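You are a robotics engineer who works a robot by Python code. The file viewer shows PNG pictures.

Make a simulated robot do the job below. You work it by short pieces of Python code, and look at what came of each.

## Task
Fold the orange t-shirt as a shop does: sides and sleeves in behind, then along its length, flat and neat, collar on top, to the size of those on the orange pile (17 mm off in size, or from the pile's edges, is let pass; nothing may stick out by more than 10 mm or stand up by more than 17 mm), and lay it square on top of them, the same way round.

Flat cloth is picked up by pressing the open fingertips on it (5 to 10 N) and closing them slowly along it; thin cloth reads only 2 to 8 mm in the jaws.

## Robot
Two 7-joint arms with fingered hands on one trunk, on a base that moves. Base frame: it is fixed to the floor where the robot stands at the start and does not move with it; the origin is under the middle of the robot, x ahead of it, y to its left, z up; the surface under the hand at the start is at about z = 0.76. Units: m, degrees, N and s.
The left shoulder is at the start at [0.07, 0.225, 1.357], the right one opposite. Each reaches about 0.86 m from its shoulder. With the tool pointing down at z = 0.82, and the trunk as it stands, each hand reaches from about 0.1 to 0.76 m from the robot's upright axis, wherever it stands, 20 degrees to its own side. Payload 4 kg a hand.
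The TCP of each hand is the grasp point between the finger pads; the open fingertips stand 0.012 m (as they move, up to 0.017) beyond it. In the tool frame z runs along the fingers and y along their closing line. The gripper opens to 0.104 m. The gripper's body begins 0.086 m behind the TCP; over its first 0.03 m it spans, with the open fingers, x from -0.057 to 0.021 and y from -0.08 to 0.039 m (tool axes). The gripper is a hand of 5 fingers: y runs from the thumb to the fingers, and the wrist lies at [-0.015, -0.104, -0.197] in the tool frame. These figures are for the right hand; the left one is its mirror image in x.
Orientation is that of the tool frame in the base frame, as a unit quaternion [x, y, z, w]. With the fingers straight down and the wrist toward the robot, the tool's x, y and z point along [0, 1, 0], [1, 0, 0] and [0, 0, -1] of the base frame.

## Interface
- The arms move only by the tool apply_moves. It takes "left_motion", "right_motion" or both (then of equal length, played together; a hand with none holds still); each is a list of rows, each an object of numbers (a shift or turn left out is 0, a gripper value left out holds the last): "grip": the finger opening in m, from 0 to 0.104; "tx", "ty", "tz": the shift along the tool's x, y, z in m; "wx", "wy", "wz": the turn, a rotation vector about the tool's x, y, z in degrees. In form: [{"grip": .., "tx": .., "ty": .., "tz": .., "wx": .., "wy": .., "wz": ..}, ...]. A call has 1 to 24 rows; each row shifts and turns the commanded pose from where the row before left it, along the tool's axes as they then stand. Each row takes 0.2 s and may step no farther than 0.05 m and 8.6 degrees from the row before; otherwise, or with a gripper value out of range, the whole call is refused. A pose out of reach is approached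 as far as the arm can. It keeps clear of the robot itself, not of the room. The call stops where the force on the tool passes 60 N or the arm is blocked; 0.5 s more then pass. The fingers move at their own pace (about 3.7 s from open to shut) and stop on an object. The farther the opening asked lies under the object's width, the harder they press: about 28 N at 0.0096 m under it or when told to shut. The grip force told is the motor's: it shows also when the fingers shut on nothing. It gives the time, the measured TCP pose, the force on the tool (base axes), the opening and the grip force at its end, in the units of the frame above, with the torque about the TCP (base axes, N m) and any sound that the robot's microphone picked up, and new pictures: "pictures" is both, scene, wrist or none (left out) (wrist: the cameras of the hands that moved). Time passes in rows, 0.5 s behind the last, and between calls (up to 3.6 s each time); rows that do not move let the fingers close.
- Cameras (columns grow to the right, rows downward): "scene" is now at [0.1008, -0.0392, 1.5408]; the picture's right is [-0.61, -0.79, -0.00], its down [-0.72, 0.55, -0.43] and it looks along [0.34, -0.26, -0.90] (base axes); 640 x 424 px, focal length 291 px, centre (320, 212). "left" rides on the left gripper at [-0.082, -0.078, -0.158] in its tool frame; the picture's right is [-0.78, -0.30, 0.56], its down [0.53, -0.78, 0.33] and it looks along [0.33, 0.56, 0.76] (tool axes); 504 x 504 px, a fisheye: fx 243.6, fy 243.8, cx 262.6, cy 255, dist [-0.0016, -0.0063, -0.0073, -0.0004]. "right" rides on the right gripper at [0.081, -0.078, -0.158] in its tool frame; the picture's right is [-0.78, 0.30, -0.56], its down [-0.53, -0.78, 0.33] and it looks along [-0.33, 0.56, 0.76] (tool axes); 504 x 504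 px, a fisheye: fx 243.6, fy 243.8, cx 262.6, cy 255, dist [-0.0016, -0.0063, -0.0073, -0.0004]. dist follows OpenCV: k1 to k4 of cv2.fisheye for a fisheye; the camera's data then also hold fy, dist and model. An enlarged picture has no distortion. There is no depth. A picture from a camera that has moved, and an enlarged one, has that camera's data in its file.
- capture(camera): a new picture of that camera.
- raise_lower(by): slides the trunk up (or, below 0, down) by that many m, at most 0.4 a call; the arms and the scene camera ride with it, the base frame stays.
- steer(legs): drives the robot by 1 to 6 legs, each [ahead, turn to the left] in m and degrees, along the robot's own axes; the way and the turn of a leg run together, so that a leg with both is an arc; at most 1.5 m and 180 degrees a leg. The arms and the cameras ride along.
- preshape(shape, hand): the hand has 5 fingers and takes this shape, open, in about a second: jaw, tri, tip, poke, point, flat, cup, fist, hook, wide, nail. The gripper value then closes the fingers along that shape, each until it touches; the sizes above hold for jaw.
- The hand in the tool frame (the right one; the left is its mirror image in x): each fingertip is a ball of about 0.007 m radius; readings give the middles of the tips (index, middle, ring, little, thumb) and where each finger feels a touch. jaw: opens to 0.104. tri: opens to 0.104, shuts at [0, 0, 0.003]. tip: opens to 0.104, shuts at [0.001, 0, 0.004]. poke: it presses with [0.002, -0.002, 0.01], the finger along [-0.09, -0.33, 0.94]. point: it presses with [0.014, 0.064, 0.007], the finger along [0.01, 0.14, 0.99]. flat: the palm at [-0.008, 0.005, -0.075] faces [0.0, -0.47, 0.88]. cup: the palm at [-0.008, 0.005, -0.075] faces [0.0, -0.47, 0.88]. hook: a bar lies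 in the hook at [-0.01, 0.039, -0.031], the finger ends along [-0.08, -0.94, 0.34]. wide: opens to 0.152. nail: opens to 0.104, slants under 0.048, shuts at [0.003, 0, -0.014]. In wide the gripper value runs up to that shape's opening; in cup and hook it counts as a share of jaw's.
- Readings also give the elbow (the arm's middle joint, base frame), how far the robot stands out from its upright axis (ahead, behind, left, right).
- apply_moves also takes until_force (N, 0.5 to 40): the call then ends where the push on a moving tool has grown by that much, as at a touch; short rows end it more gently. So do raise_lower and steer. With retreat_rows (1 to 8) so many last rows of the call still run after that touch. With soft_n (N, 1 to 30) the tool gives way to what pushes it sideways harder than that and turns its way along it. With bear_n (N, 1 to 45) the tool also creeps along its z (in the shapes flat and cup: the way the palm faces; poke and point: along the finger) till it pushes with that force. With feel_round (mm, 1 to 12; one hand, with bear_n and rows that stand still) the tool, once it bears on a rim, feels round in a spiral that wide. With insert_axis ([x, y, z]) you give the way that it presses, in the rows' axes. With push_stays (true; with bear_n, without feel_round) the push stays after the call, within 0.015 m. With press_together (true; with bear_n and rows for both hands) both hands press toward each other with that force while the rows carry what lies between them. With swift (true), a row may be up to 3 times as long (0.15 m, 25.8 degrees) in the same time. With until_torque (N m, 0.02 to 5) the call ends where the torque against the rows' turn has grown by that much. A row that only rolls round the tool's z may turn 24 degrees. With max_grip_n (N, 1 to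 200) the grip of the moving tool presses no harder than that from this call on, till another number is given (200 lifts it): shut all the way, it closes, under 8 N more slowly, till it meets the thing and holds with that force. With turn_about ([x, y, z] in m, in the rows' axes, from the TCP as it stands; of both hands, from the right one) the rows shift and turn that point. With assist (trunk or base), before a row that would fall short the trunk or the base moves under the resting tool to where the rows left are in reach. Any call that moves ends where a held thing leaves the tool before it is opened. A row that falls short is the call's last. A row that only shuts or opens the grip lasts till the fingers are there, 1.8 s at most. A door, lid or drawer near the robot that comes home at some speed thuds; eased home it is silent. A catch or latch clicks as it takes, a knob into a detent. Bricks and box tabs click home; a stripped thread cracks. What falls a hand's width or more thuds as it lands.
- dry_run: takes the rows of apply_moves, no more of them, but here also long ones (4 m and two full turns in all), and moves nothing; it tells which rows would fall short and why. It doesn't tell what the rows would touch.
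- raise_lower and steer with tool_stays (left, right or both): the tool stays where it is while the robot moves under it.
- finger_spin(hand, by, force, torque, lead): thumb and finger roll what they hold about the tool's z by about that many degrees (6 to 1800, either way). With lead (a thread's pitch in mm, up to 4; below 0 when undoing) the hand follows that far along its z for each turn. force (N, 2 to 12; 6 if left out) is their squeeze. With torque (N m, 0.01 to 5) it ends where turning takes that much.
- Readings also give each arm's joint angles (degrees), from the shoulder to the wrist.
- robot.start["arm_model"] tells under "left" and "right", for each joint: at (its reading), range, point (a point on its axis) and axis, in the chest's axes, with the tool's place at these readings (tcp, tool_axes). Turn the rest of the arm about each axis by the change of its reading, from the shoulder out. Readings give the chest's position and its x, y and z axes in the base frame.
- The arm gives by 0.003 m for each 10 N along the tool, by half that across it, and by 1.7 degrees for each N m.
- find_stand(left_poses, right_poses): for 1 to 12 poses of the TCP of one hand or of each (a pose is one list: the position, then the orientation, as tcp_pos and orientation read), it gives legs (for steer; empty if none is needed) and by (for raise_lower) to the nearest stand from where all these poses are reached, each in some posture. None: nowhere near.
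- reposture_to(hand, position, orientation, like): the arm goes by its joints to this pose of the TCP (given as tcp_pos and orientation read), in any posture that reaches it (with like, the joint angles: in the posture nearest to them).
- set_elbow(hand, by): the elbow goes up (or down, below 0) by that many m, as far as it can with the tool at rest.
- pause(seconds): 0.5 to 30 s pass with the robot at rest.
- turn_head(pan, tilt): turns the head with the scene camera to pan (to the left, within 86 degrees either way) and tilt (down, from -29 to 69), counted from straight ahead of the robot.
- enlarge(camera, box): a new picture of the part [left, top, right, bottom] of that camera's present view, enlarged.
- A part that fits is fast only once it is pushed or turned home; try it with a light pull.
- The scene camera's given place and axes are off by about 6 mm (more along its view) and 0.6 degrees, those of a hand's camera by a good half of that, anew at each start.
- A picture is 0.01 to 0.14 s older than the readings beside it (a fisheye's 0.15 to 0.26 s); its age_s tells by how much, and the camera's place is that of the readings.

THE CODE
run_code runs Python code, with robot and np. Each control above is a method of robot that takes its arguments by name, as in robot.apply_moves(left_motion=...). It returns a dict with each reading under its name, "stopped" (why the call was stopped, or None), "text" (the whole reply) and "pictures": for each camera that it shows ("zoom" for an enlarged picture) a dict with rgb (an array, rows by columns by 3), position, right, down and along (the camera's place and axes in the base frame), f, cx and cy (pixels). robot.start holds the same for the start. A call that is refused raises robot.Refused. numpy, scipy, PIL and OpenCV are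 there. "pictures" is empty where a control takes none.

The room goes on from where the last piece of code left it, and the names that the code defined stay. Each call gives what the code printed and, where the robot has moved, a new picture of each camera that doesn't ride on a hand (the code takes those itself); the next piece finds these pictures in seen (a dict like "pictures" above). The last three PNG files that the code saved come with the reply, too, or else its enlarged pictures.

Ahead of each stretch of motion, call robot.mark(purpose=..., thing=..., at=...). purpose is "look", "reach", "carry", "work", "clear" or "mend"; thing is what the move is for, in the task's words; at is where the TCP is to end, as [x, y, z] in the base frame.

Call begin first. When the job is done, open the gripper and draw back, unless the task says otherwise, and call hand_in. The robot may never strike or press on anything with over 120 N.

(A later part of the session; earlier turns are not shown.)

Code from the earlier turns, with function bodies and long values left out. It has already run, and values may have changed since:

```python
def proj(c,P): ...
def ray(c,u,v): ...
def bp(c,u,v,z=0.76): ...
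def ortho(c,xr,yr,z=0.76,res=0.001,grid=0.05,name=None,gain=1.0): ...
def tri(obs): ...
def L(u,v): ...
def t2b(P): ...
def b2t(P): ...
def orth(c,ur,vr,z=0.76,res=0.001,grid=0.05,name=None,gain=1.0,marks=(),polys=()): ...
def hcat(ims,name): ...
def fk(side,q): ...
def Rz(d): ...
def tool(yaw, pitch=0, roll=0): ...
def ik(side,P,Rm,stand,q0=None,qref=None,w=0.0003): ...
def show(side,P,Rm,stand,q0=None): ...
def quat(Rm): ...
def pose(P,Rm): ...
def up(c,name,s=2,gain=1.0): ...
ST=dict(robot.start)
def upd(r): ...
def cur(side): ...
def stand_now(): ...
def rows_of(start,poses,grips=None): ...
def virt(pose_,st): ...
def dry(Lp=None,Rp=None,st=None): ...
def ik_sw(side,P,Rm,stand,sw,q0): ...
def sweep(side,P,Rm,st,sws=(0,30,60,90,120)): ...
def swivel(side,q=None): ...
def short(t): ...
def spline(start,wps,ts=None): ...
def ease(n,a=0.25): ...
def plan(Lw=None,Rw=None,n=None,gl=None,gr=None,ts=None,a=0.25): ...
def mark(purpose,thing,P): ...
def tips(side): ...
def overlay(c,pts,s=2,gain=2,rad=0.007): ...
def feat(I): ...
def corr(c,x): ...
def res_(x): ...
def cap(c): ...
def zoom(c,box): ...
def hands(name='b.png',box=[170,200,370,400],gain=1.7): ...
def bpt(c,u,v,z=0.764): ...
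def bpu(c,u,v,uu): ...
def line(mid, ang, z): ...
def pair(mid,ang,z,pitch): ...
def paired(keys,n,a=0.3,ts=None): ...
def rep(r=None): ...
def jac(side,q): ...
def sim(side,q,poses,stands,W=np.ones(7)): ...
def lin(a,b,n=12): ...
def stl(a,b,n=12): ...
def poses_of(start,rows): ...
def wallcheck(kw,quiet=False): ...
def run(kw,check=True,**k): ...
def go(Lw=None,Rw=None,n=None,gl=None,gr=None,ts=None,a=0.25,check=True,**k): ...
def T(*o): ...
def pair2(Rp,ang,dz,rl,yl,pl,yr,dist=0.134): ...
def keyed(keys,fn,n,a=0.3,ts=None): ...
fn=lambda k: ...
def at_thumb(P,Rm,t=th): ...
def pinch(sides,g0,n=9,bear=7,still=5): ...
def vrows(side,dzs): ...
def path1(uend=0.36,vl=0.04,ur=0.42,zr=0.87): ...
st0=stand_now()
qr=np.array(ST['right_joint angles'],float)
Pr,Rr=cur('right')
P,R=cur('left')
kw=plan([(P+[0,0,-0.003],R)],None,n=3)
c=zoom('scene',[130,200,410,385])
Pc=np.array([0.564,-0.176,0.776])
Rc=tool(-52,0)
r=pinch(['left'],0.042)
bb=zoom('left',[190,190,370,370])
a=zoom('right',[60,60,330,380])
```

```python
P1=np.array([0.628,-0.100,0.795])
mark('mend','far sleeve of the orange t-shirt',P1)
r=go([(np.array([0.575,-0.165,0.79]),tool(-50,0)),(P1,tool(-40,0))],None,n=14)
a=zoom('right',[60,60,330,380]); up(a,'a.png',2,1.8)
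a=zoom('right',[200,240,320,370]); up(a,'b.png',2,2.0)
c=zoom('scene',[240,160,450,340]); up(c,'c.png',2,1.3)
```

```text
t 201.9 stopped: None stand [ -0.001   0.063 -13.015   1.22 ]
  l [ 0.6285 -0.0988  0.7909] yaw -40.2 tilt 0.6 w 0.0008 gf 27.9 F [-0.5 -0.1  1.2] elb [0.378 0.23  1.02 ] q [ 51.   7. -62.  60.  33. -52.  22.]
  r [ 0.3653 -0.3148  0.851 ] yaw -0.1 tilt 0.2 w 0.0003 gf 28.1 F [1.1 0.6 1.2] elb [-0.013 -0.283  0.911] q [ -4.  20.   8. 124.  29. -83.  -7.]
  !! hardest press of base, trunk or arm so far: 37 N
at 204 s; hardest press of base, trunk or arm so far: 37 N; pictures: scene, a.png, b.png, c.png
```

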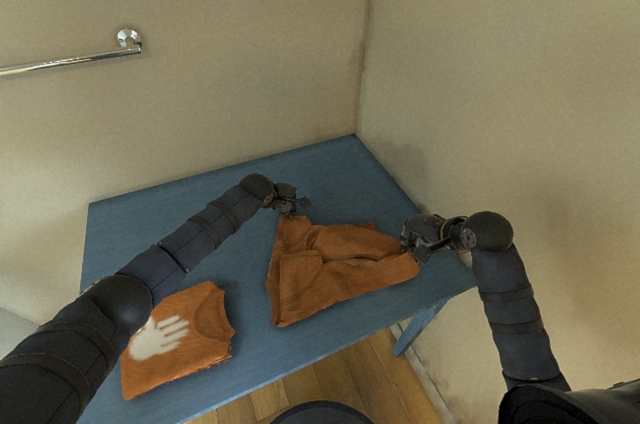

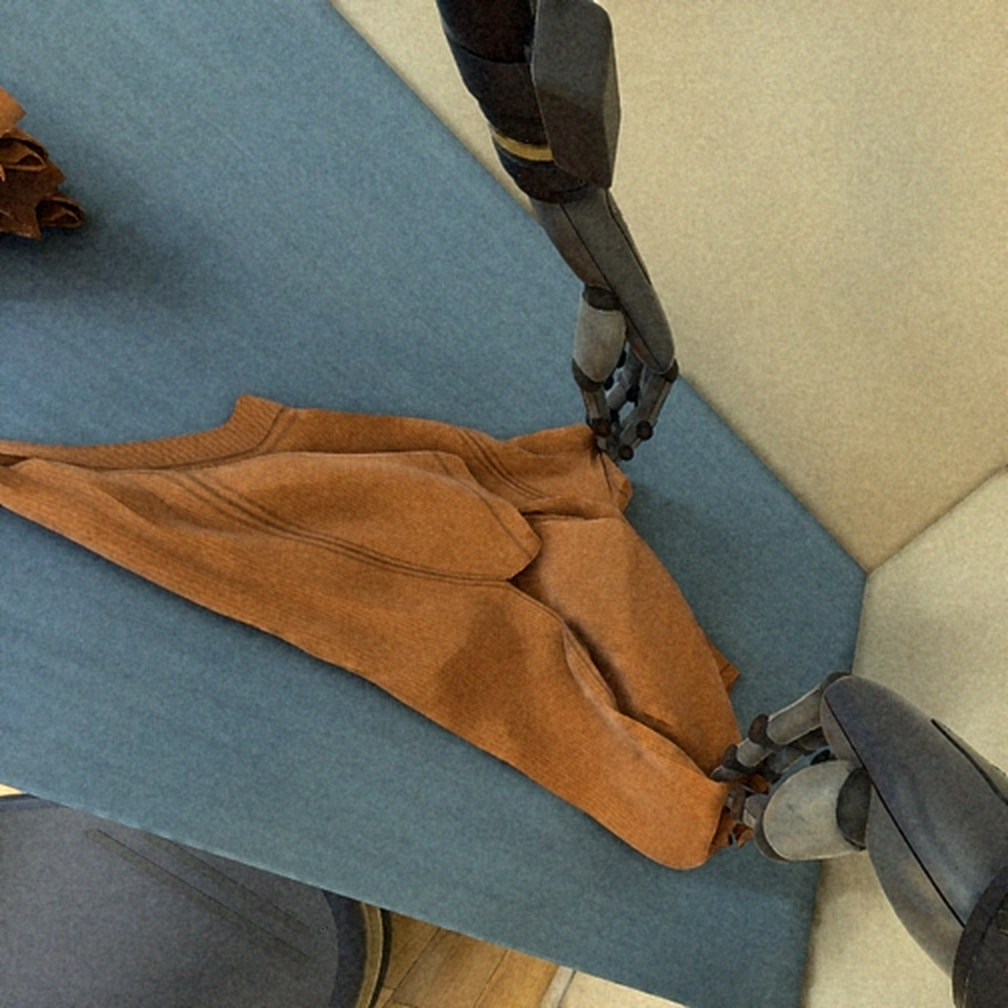

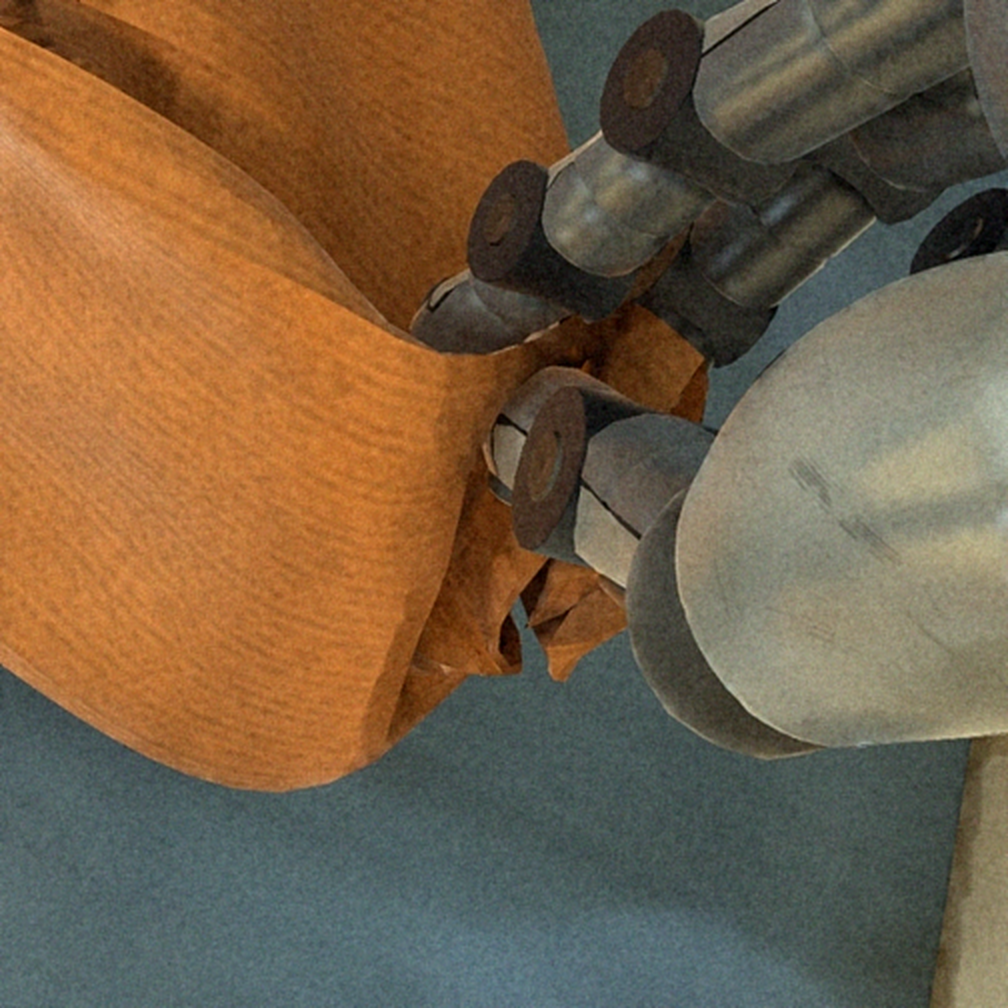

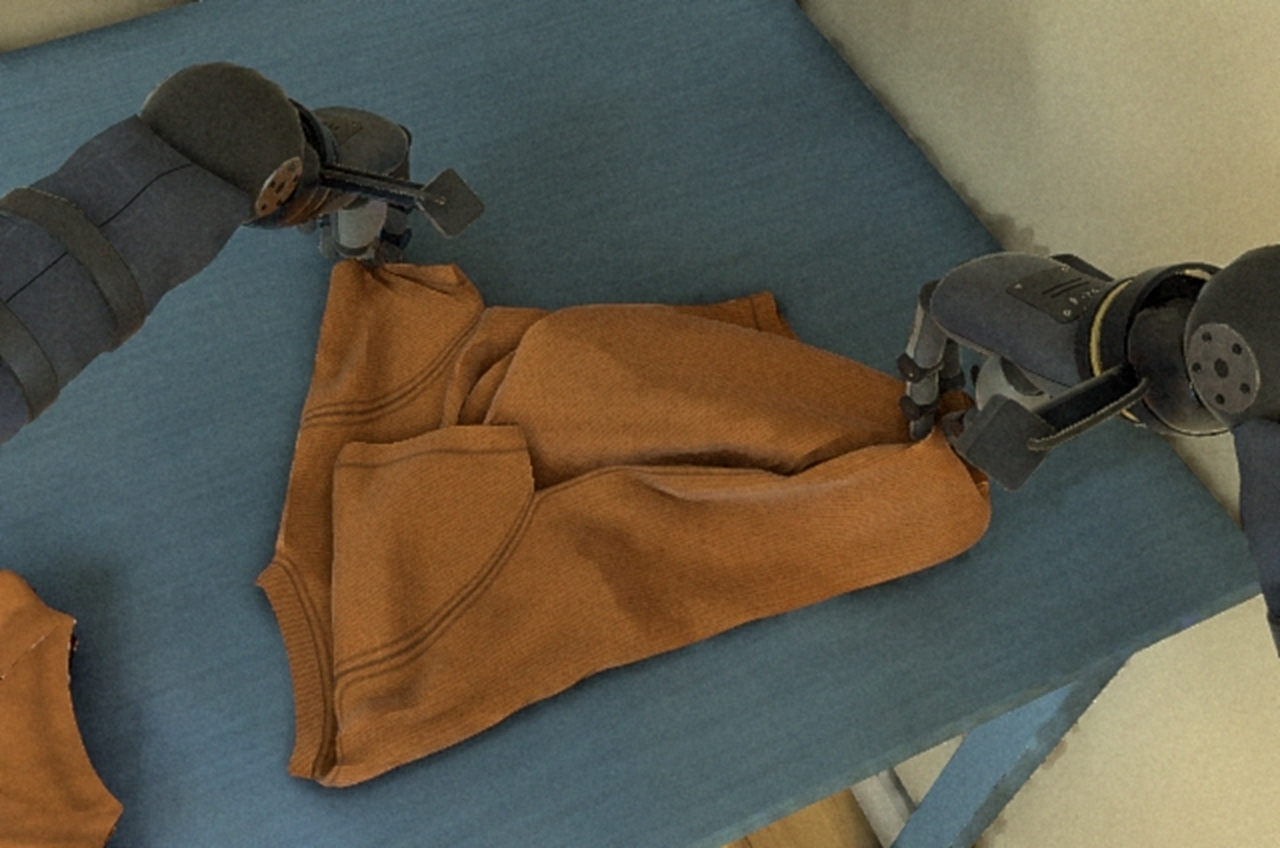

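```python
P1=np.array([0.656,-0.068,0.792])
mark('mend','far sleeve of the orange t-shirt',P1)
r=go([(P1,tool(-35,0))],None,n=8)
a=zoom('right',[60,60,330,380]); up(a,'a.png',2,1.8)
a=zoom('right',[200,240,320,370]); up(a,'b.png',2,2.0)
c=zoom('scene',[240,160,450,340]); up(c,'c.png',2,1.3)
```

```text
t 205.6 stopped: None stand [ -0.001   0.064 -13.015   1.22 ]
  l [ 0.6547 -0.0699  0.7924] yaw -35.1 tilt 0.3 w 0.0008 gf 28.6 F [-4.4 -3.4  2.2] elb [0.381 0.242 1.022] q [ 51.   9. -60.  58.  33. -52.  23.]
  r [ 0.3661 -0.3136  0.851 ] yaw -0.1 tilt 0.3 w 0.0 gf 28.2 F [3.8 2.9 0.7] elb [-0.013 -0.283  0.911] q [ -4.  20.   8. 124.  29. -83.  -7.]
  !! hardest press of base, trunk or arm so far: 37 N
at 207 s; hardest press of base, trunk or arm so far: 37 N; pictures: scene, a.png, b.png, c.png
```

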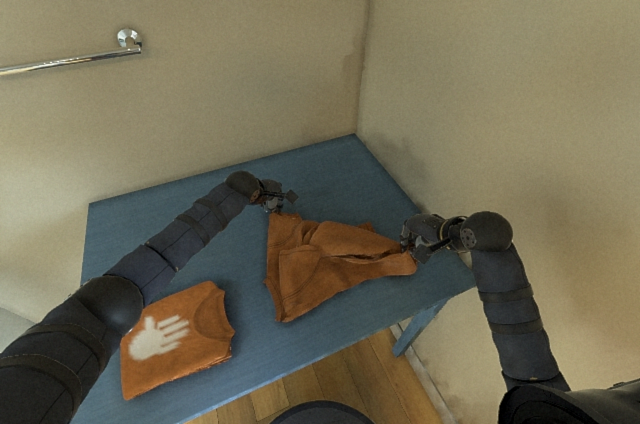

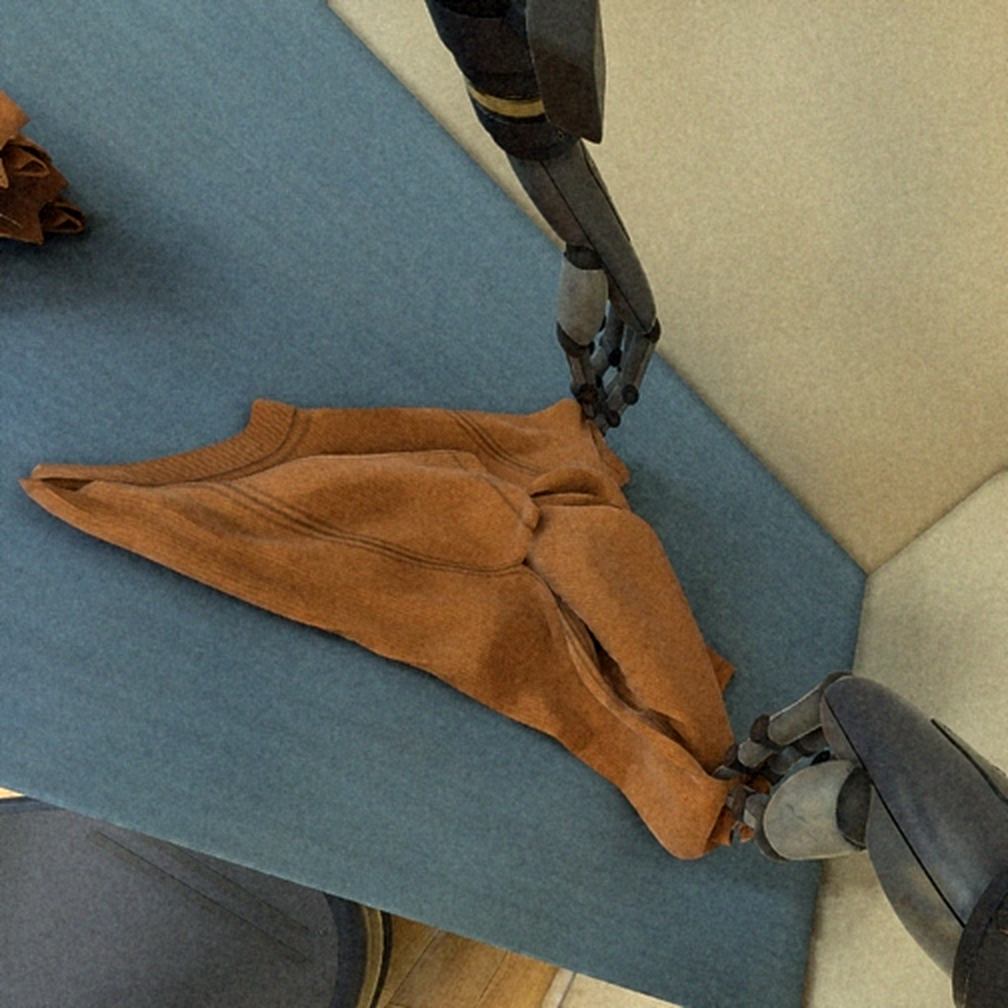

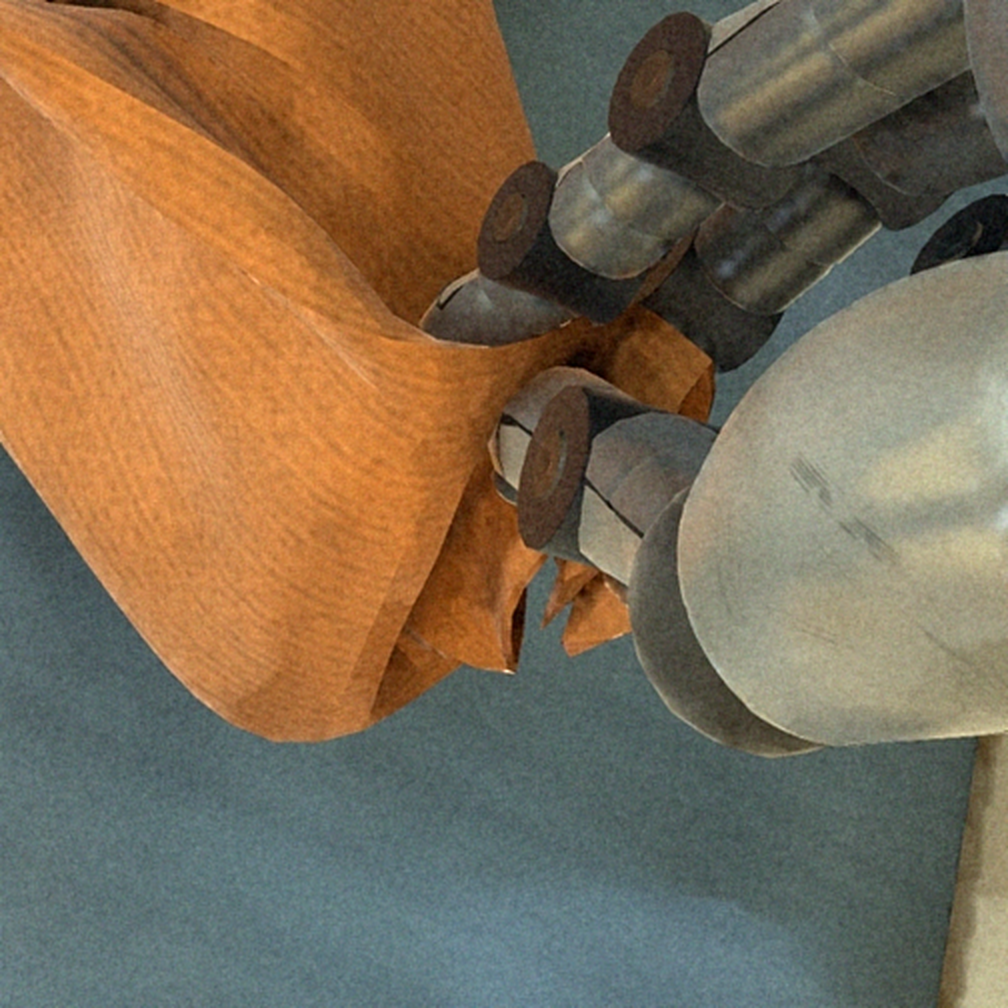

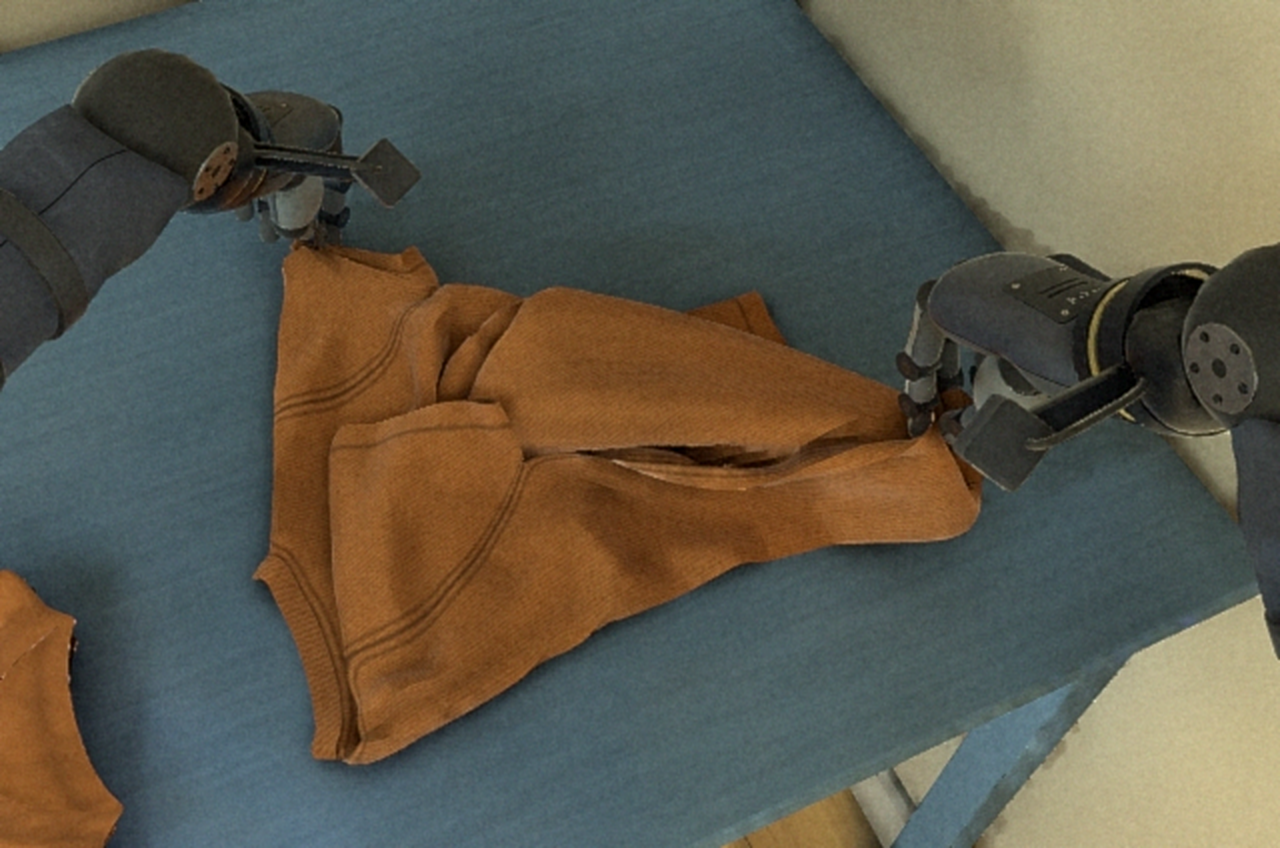

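```python
mark('mend','hem of the orange t-shirt',cur('right')[0])
r=robot.apply_moves(right_motion=[{'grip':0.0}]*5,max_grip_n=6); rep(r)
print(tips('right'))
a=zoom('right',[200,240,320,370]); up(a,'b.png',2,2.0)
c=zoom('scene',[240,160,450,340]); up(c,'c.png',2,1.3)
```

```text
t 208.8 stopped: None stand [ -0.001   0.064 -13.015   1.22 ]
  l [ 0.6553 -0.0692  0.7924] yaw -34.9 tilt 0.2 w 0.0008 gf 28.2 F [-3.3 -2.6  1.9] elb [0.381 0.242 1.022] q [ 51.   9. -60.  58.  33. -52.  23.]
  r [ 0.3658 -0.3139  0.851 ] yaw -0.1 tilt 0.3 w 0.0 gf 6.3 F [2.7 1.9 0.9] elb [-0.013 -0.283  0.911] q [ -4.  20.   8. 124.  29. -83.  -7.]
  !! hardest press of base, trunk or arm so far: 37 N
[array([ 0.3753, -0.3068,  0.8457]), array([ 0.3745, -0.3247,  0.8454]), array([ 0.3663, -0.3419,  0.8512]), array([ 0.3678, -0.3552,  0.8628]), array([ 0.3608, -0.315 ,  0.849 ])]
at 209 s; hardest press of base, trunk or arm so far: 37 N; pictures: scene, b.png, c.png
```

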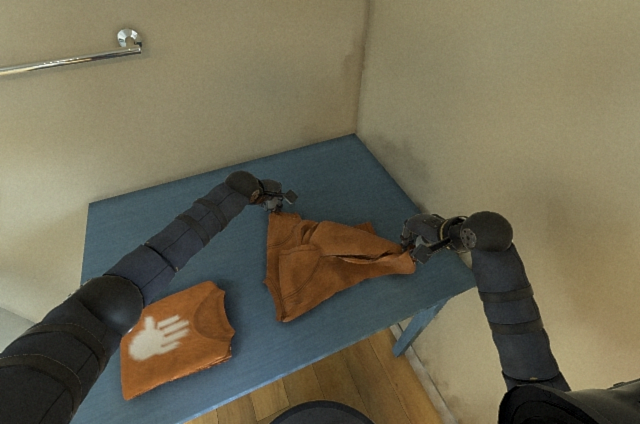

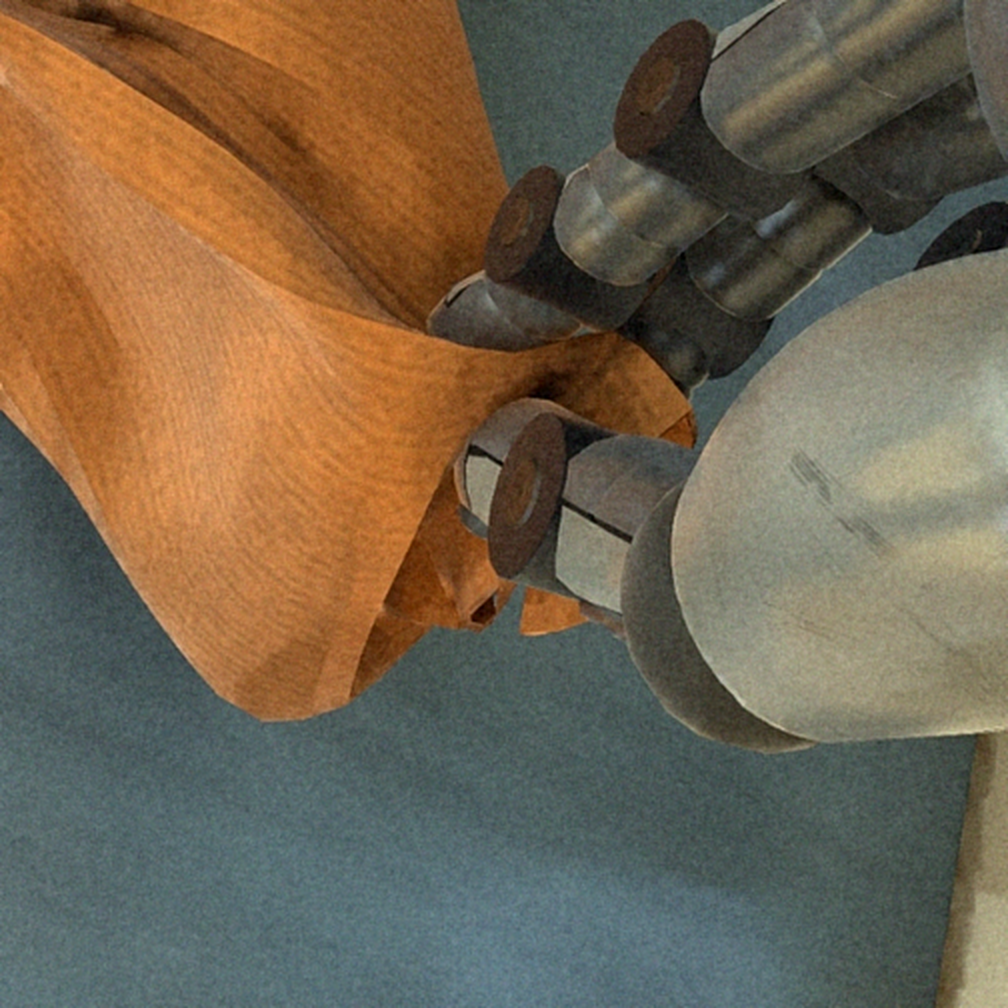

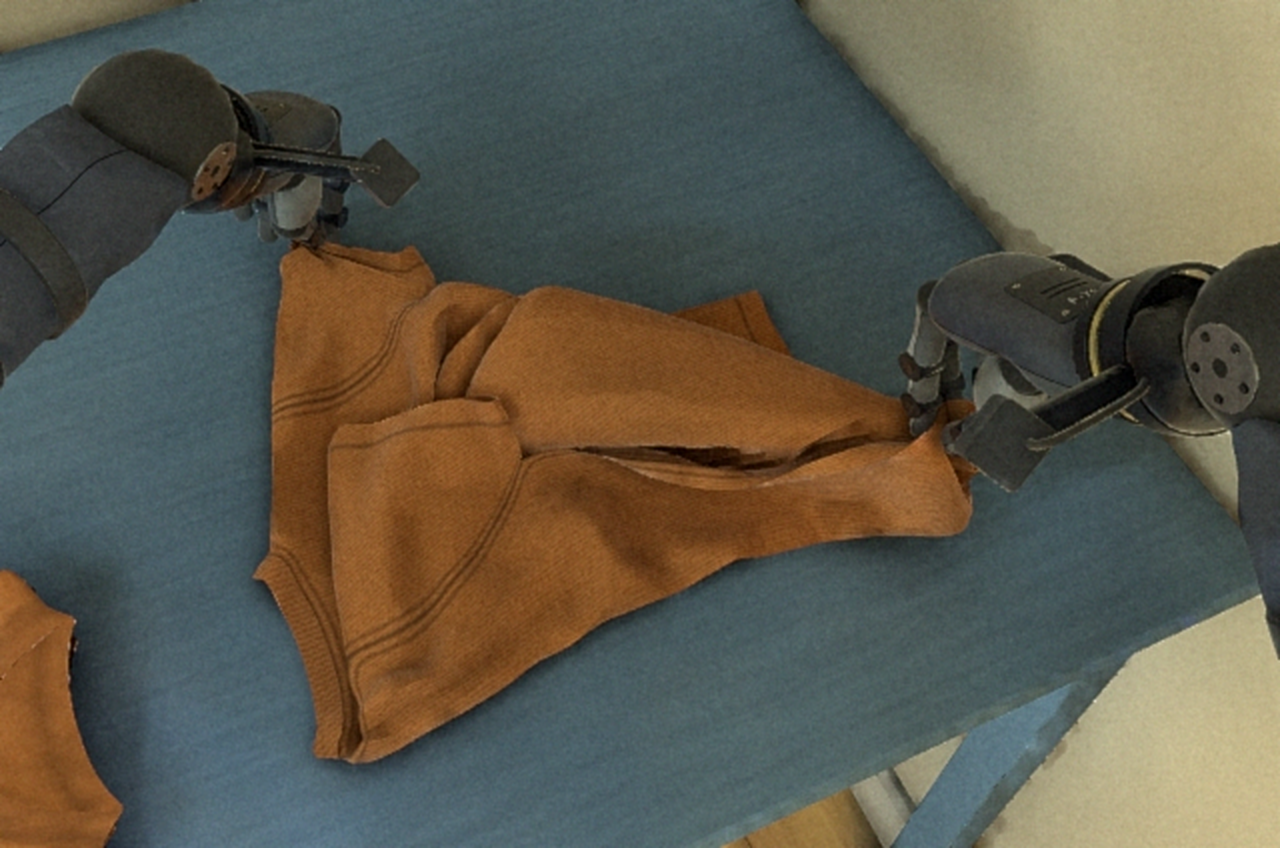

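```python
P1=np.array([0.335,-0.318,0.845])
mark('mend','hem of the orange t-shirt',P1)
r=go(None,[(P1,tool(0,0))],n=10)
print(tips('right'))
a=zoom('right',[200,240,320,370]); up(a,'b.png',2,2.0)
c=zoom('scene',[240,160,450,340]); up(c,'c.png',2,1.3)
```

```text
pred elbow min v -0.283 z 0.911, wrist min v -0.333 [-11.  21.  12. 127.  31. -81.  -8.]
t 211.3 stopped: None stand [ -0.001   0.064 -13.015   1.22 ]
  l [ 0.6562 -0.0677  0.7921] yaw -34.9 tilt 0.1 w 0.0006 gf 28.1 F [-0.5  1.5  1.5] elb [0.381 0.242 1.022] q [ 51.   9. -60.  58.  33. -52.  23.]
  r [ 0.3337 -0.3186  0.8451] yaw -0.1 tilt 0.3 w 0.0 gf 5.9 F [1.6 0.6 0.6] elb [-0.049 -0.28   0.915] q [-11.  21.  12. 127.  31. -81.  -8.]
  !! hardest press of base, trunk or arm so far: 37 N
[array([ 0.3419, -0.3123,  0.84  ]), array([ 0.3412, -0.3305,  0.8407]), array([ 0.3341, -0.3466,  0.8456]), array([ 0.3357, -0.3597,  0.8572]), array([ 0.3286, -0.3197,  0.8431])]
at 211 s; hardest press of base, trunk or arm so far: 37 N; pictures: scene, b.png, c.png
```

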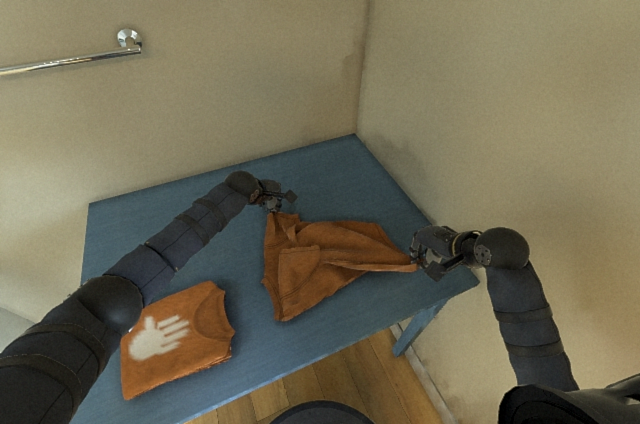

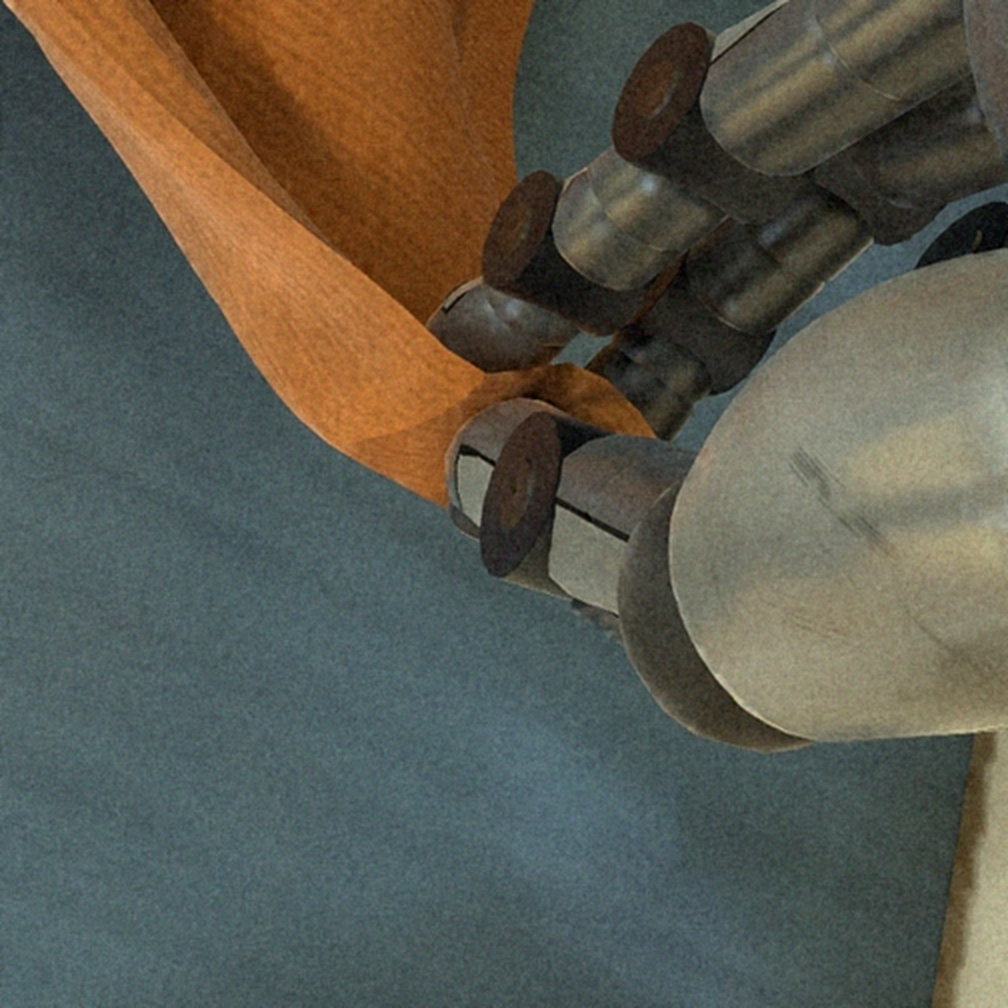

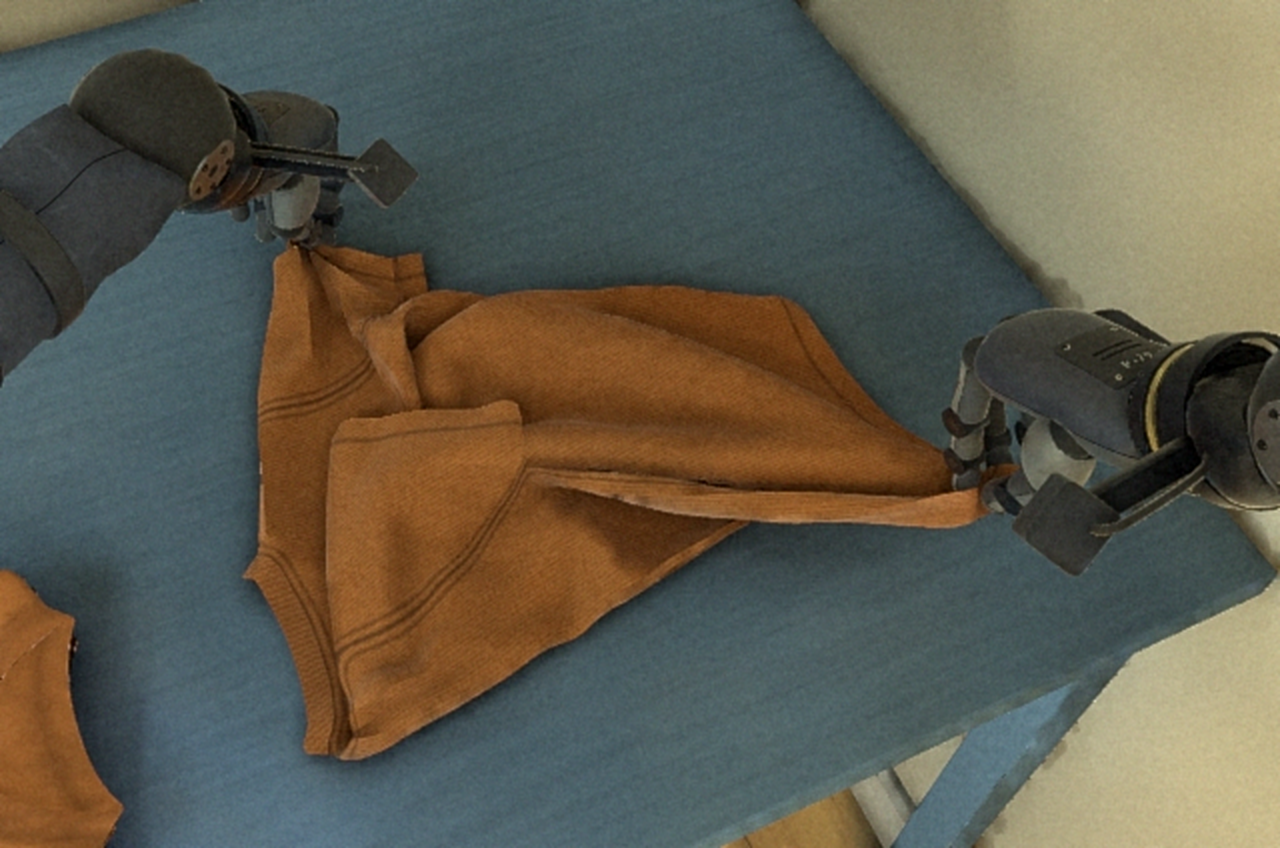

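```python
r=robot.apply_moves(right_motion=[{'grip':0.0}]*2,max_grip_n=16); rep(r)
P,R=cur('left')
mark('clear','far sleeve of the orange t-shirt',np.array([0.66,-0.07,0.84]))
kw=plan([(np.array([0.662,-0.072,0.780]),R)],None,n=4)
for i,row in enumerate(kw['left_motion']): row['grip']=[0,0,0.015,0.03][i]
r=robot.apply_moves(**kw); rep(r)
mark('mend','shoulder of the orange t-shirt',np.array([0.39,0.03,0.87]))
r=go([(np.array([0.660,-0.072,0.82]),R),(np.array([0.55,-0.01,0.88]),tool(-25,0)),(np.array([0.39,0.035,0.87]),tool(-12,0))],None,n=12,gl=0.042)
bb=zoom('left',[200,120,460,400]); up(bb,'a.png',2,1.6)
a=zoom('right',[30,60,330,380]); up(a,'b.png',2,1.8)
c=zoom('scene',[230,170,460,350]); up(c,'c.png',2,1.3)
```

```text
t 212.0 stopped: None stand [ -0.001   0.064 -13.015   1.22 ]
  l [ 0.6562 -0.0678  0.792 ] yaw -34.9 tilt 0.1 w 0.0006 gf 27.7 F [-0.6  1.4  1.6] elb [0.381 0.242 1.022] q [ 51.   9. -60.  58.  33. -52.  23.]
  r [ 0.3339 -0.3186  0.8449] yaw -0.1 tilt 0.3 w 0.0 gf 16.6 F [1.6 0.5 0.6] elb [-0.049 -0.28   0.915] q [-11.  21.  12. 127.  31. -81.  -8.]
  !! hardest press of base, trunk or arm so far: 37 N
t 213.3 stopped: None stand [ -0.001   0.064 -13.015   1.22 ]
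  l [ 0.6623 -0.0716  0.7793] yaw -34.9 tilt 0.1 w 0.0325 gf 0.2 F [0.8 1.6 1.4] elb [0.38  0.23  1.023] q [ 52.   7. -60.  53.  33. -49.  21.]
  r [ 0.3339 -0.3187  0.8449] yaw -0.1 tilt 0.3 w 0.0 gf 16.1 F [1.6 0.5 0.6] elb [-0.049 -0.28   0.915] q [-11.  21.  12. 127.  31. -81.  -8.]
  !! hardest press of base, trunk or arm so far: 37 N
t 216.1 stopped: None stand [ -0.001   0.064 -13.015   1.219]
  l [0.3891 0.0336 0.8703] yaw -11.9 tilt 0.3 w 0.0409 gf 0.0 F [-0.2  1.8 -0.6] elb [0.303 0.363 0.961] q [  30.   27.  -66.  131.    4. -104.   71.]
  r [ 0.3339 -0.3186  0.845 ] yaw -0.1 tilt 0.1 w 0.0 gf 16.2 F [ 0.3 -0.9 -0.1] elb [-0.048 -0.281  0.914] q [-11.  21.  12. 127.  31. -81.  -8.]
  !! hardest press of base, trunk or arm so far: 37 N
at 216 s; hardest press of base, trunk or arm so far: 37 N; pictures: scene, a.png, b.png, c.png
```

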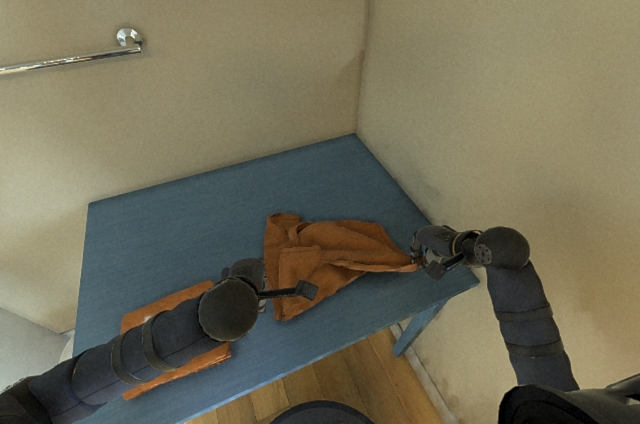

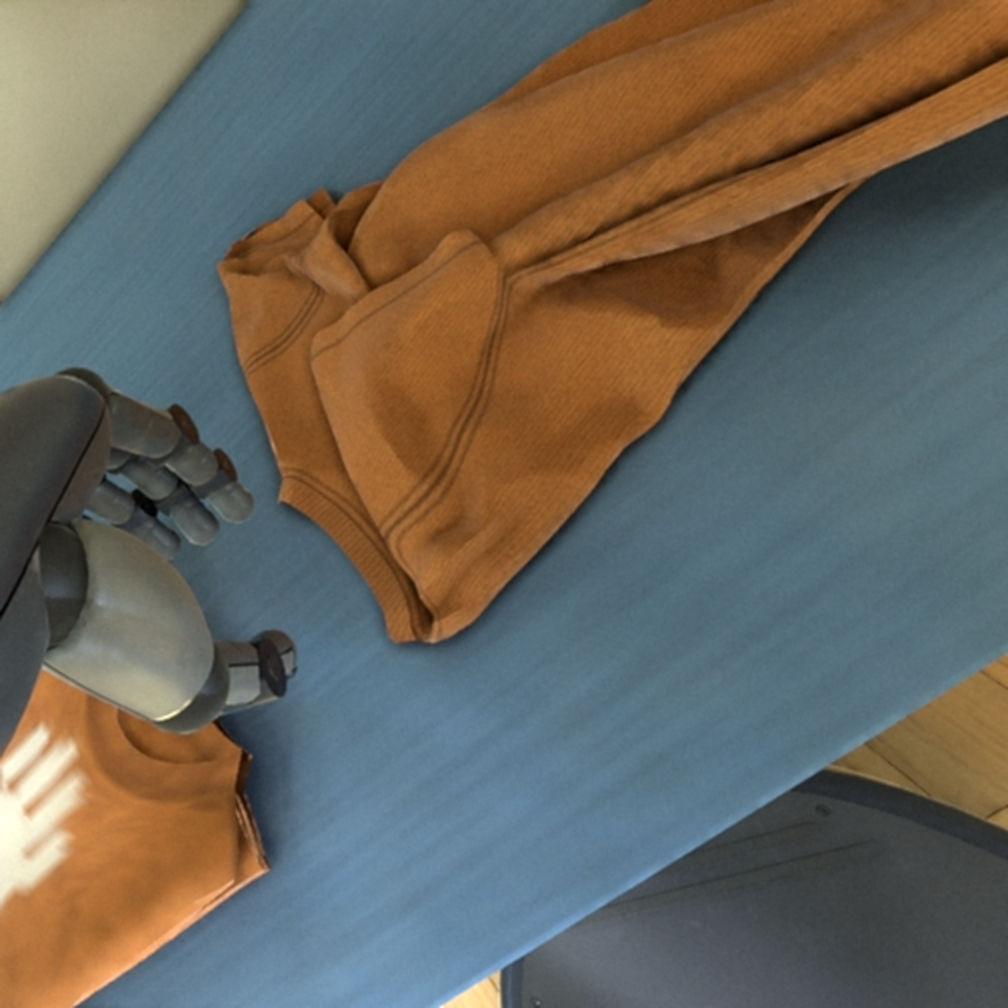

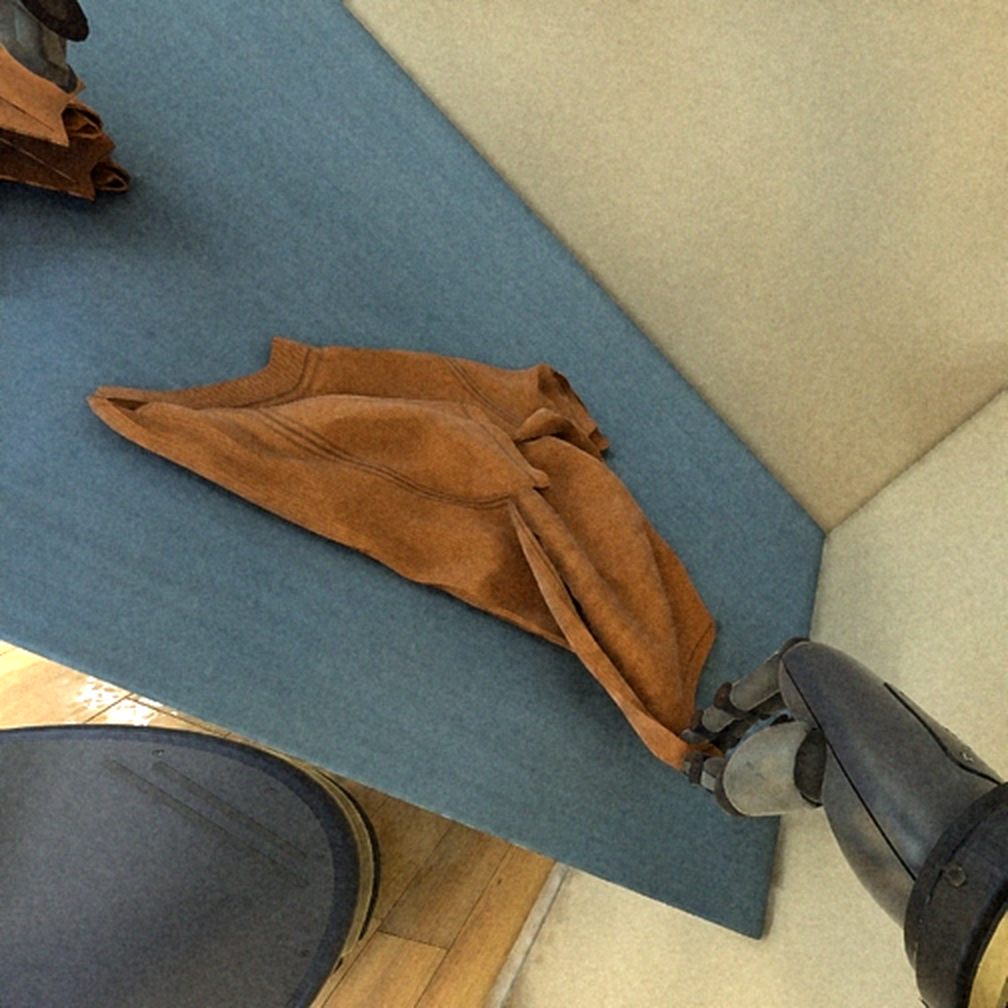

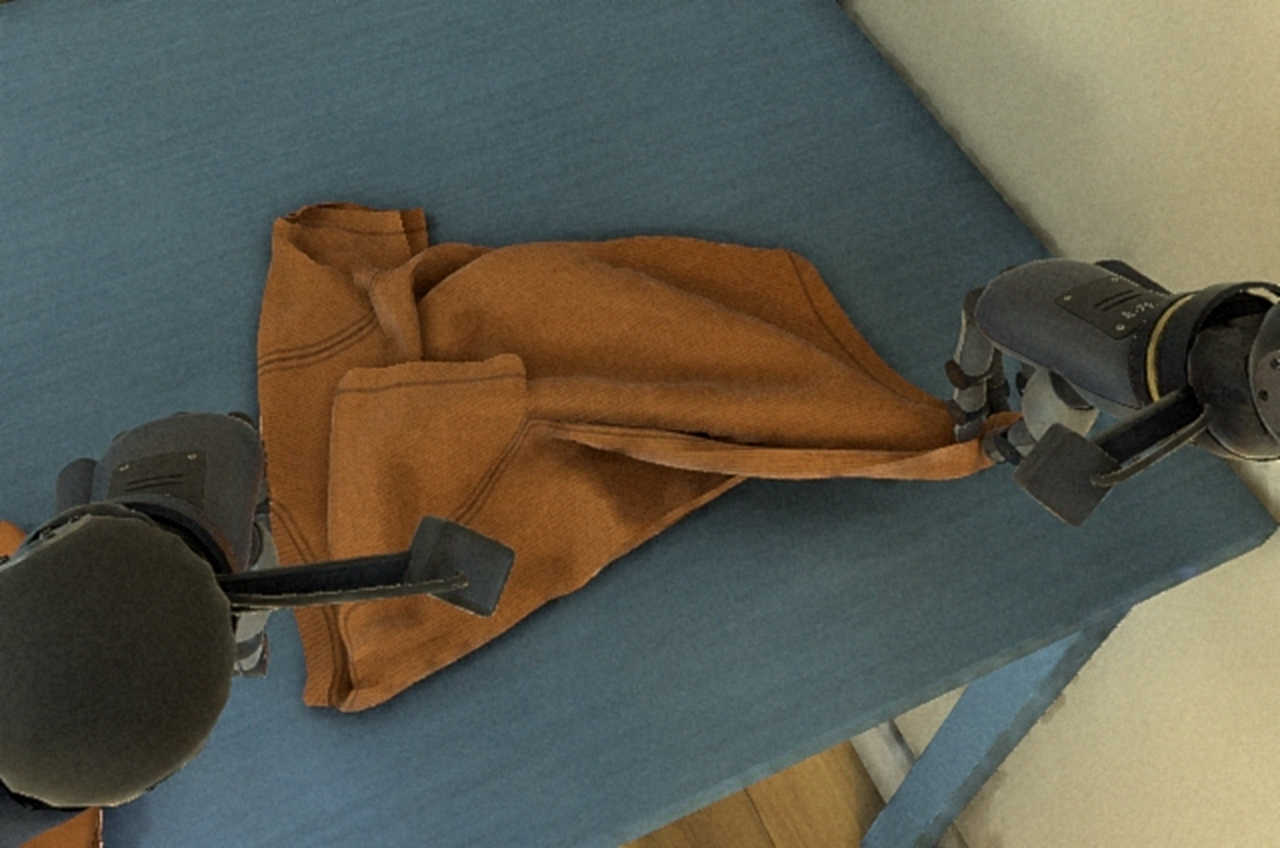

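```python
o=orth(bb,(0.30,0.70),(-0.30,0.10),0.768,0.0003,0.05,'a.png',1.5)
for n,pb,pc in (('collar A',(392,641),(305,706)),('fold top',(440,641),(352,712)),('armhole A top',(385,540),(340,613)),('cuffA top',(318,332),(345,372)),('cuffA low',(472,230),(520,355)),('armpit A',(507,278),(530,421))):
    print(n,T((bb,pb[0]/2,pb[1]/2),(c,pc[0]/2,pc[1]/2)))
print('collarB',bpt(bb,278/2,499/2,0.766))
b2=zoom('left',[270,230,370,330]); up(b2,'b.png',2,1.5)
```

```text
collar A (array([0.3653, 0.0246, 0.7739]), np.float64(0.1), [[-1.2, -0.5], [0.8, 0.7]])
fold top (array([0.3489, 0.0056, 0.7893]), np.float64(0.095), [[-0.6, -0.1], [0.5, 0.2]])
armhole A top (array([ 0.3998, -0.0041,  0.7816]), np.float64(0.097), [[-0.2, -0.1], [0.1, 0.2]])
cuffA top (array([ 0.5489, -0.0554,  0.7542]), np.float64(0.217), [[-1.4, 1.5], [2.1, -0.8]])
cuffA low (array([ 0.5052, -0.1467,  0.7752]), np.float64(0.235), [[-2.7, 0.2], [2.1, 1.1]])
armpit A (array([ 0.4621, -0.1327,  0.7807]), np.float64(0.202), [[-1.2, -0.2], [0.8, 0.6]])
collarB [0.4674 0.0282 0.766 ]
at 216 s; hardest press of base, trunk or arm so far: 37 N; pictures: a.png, b.png
```

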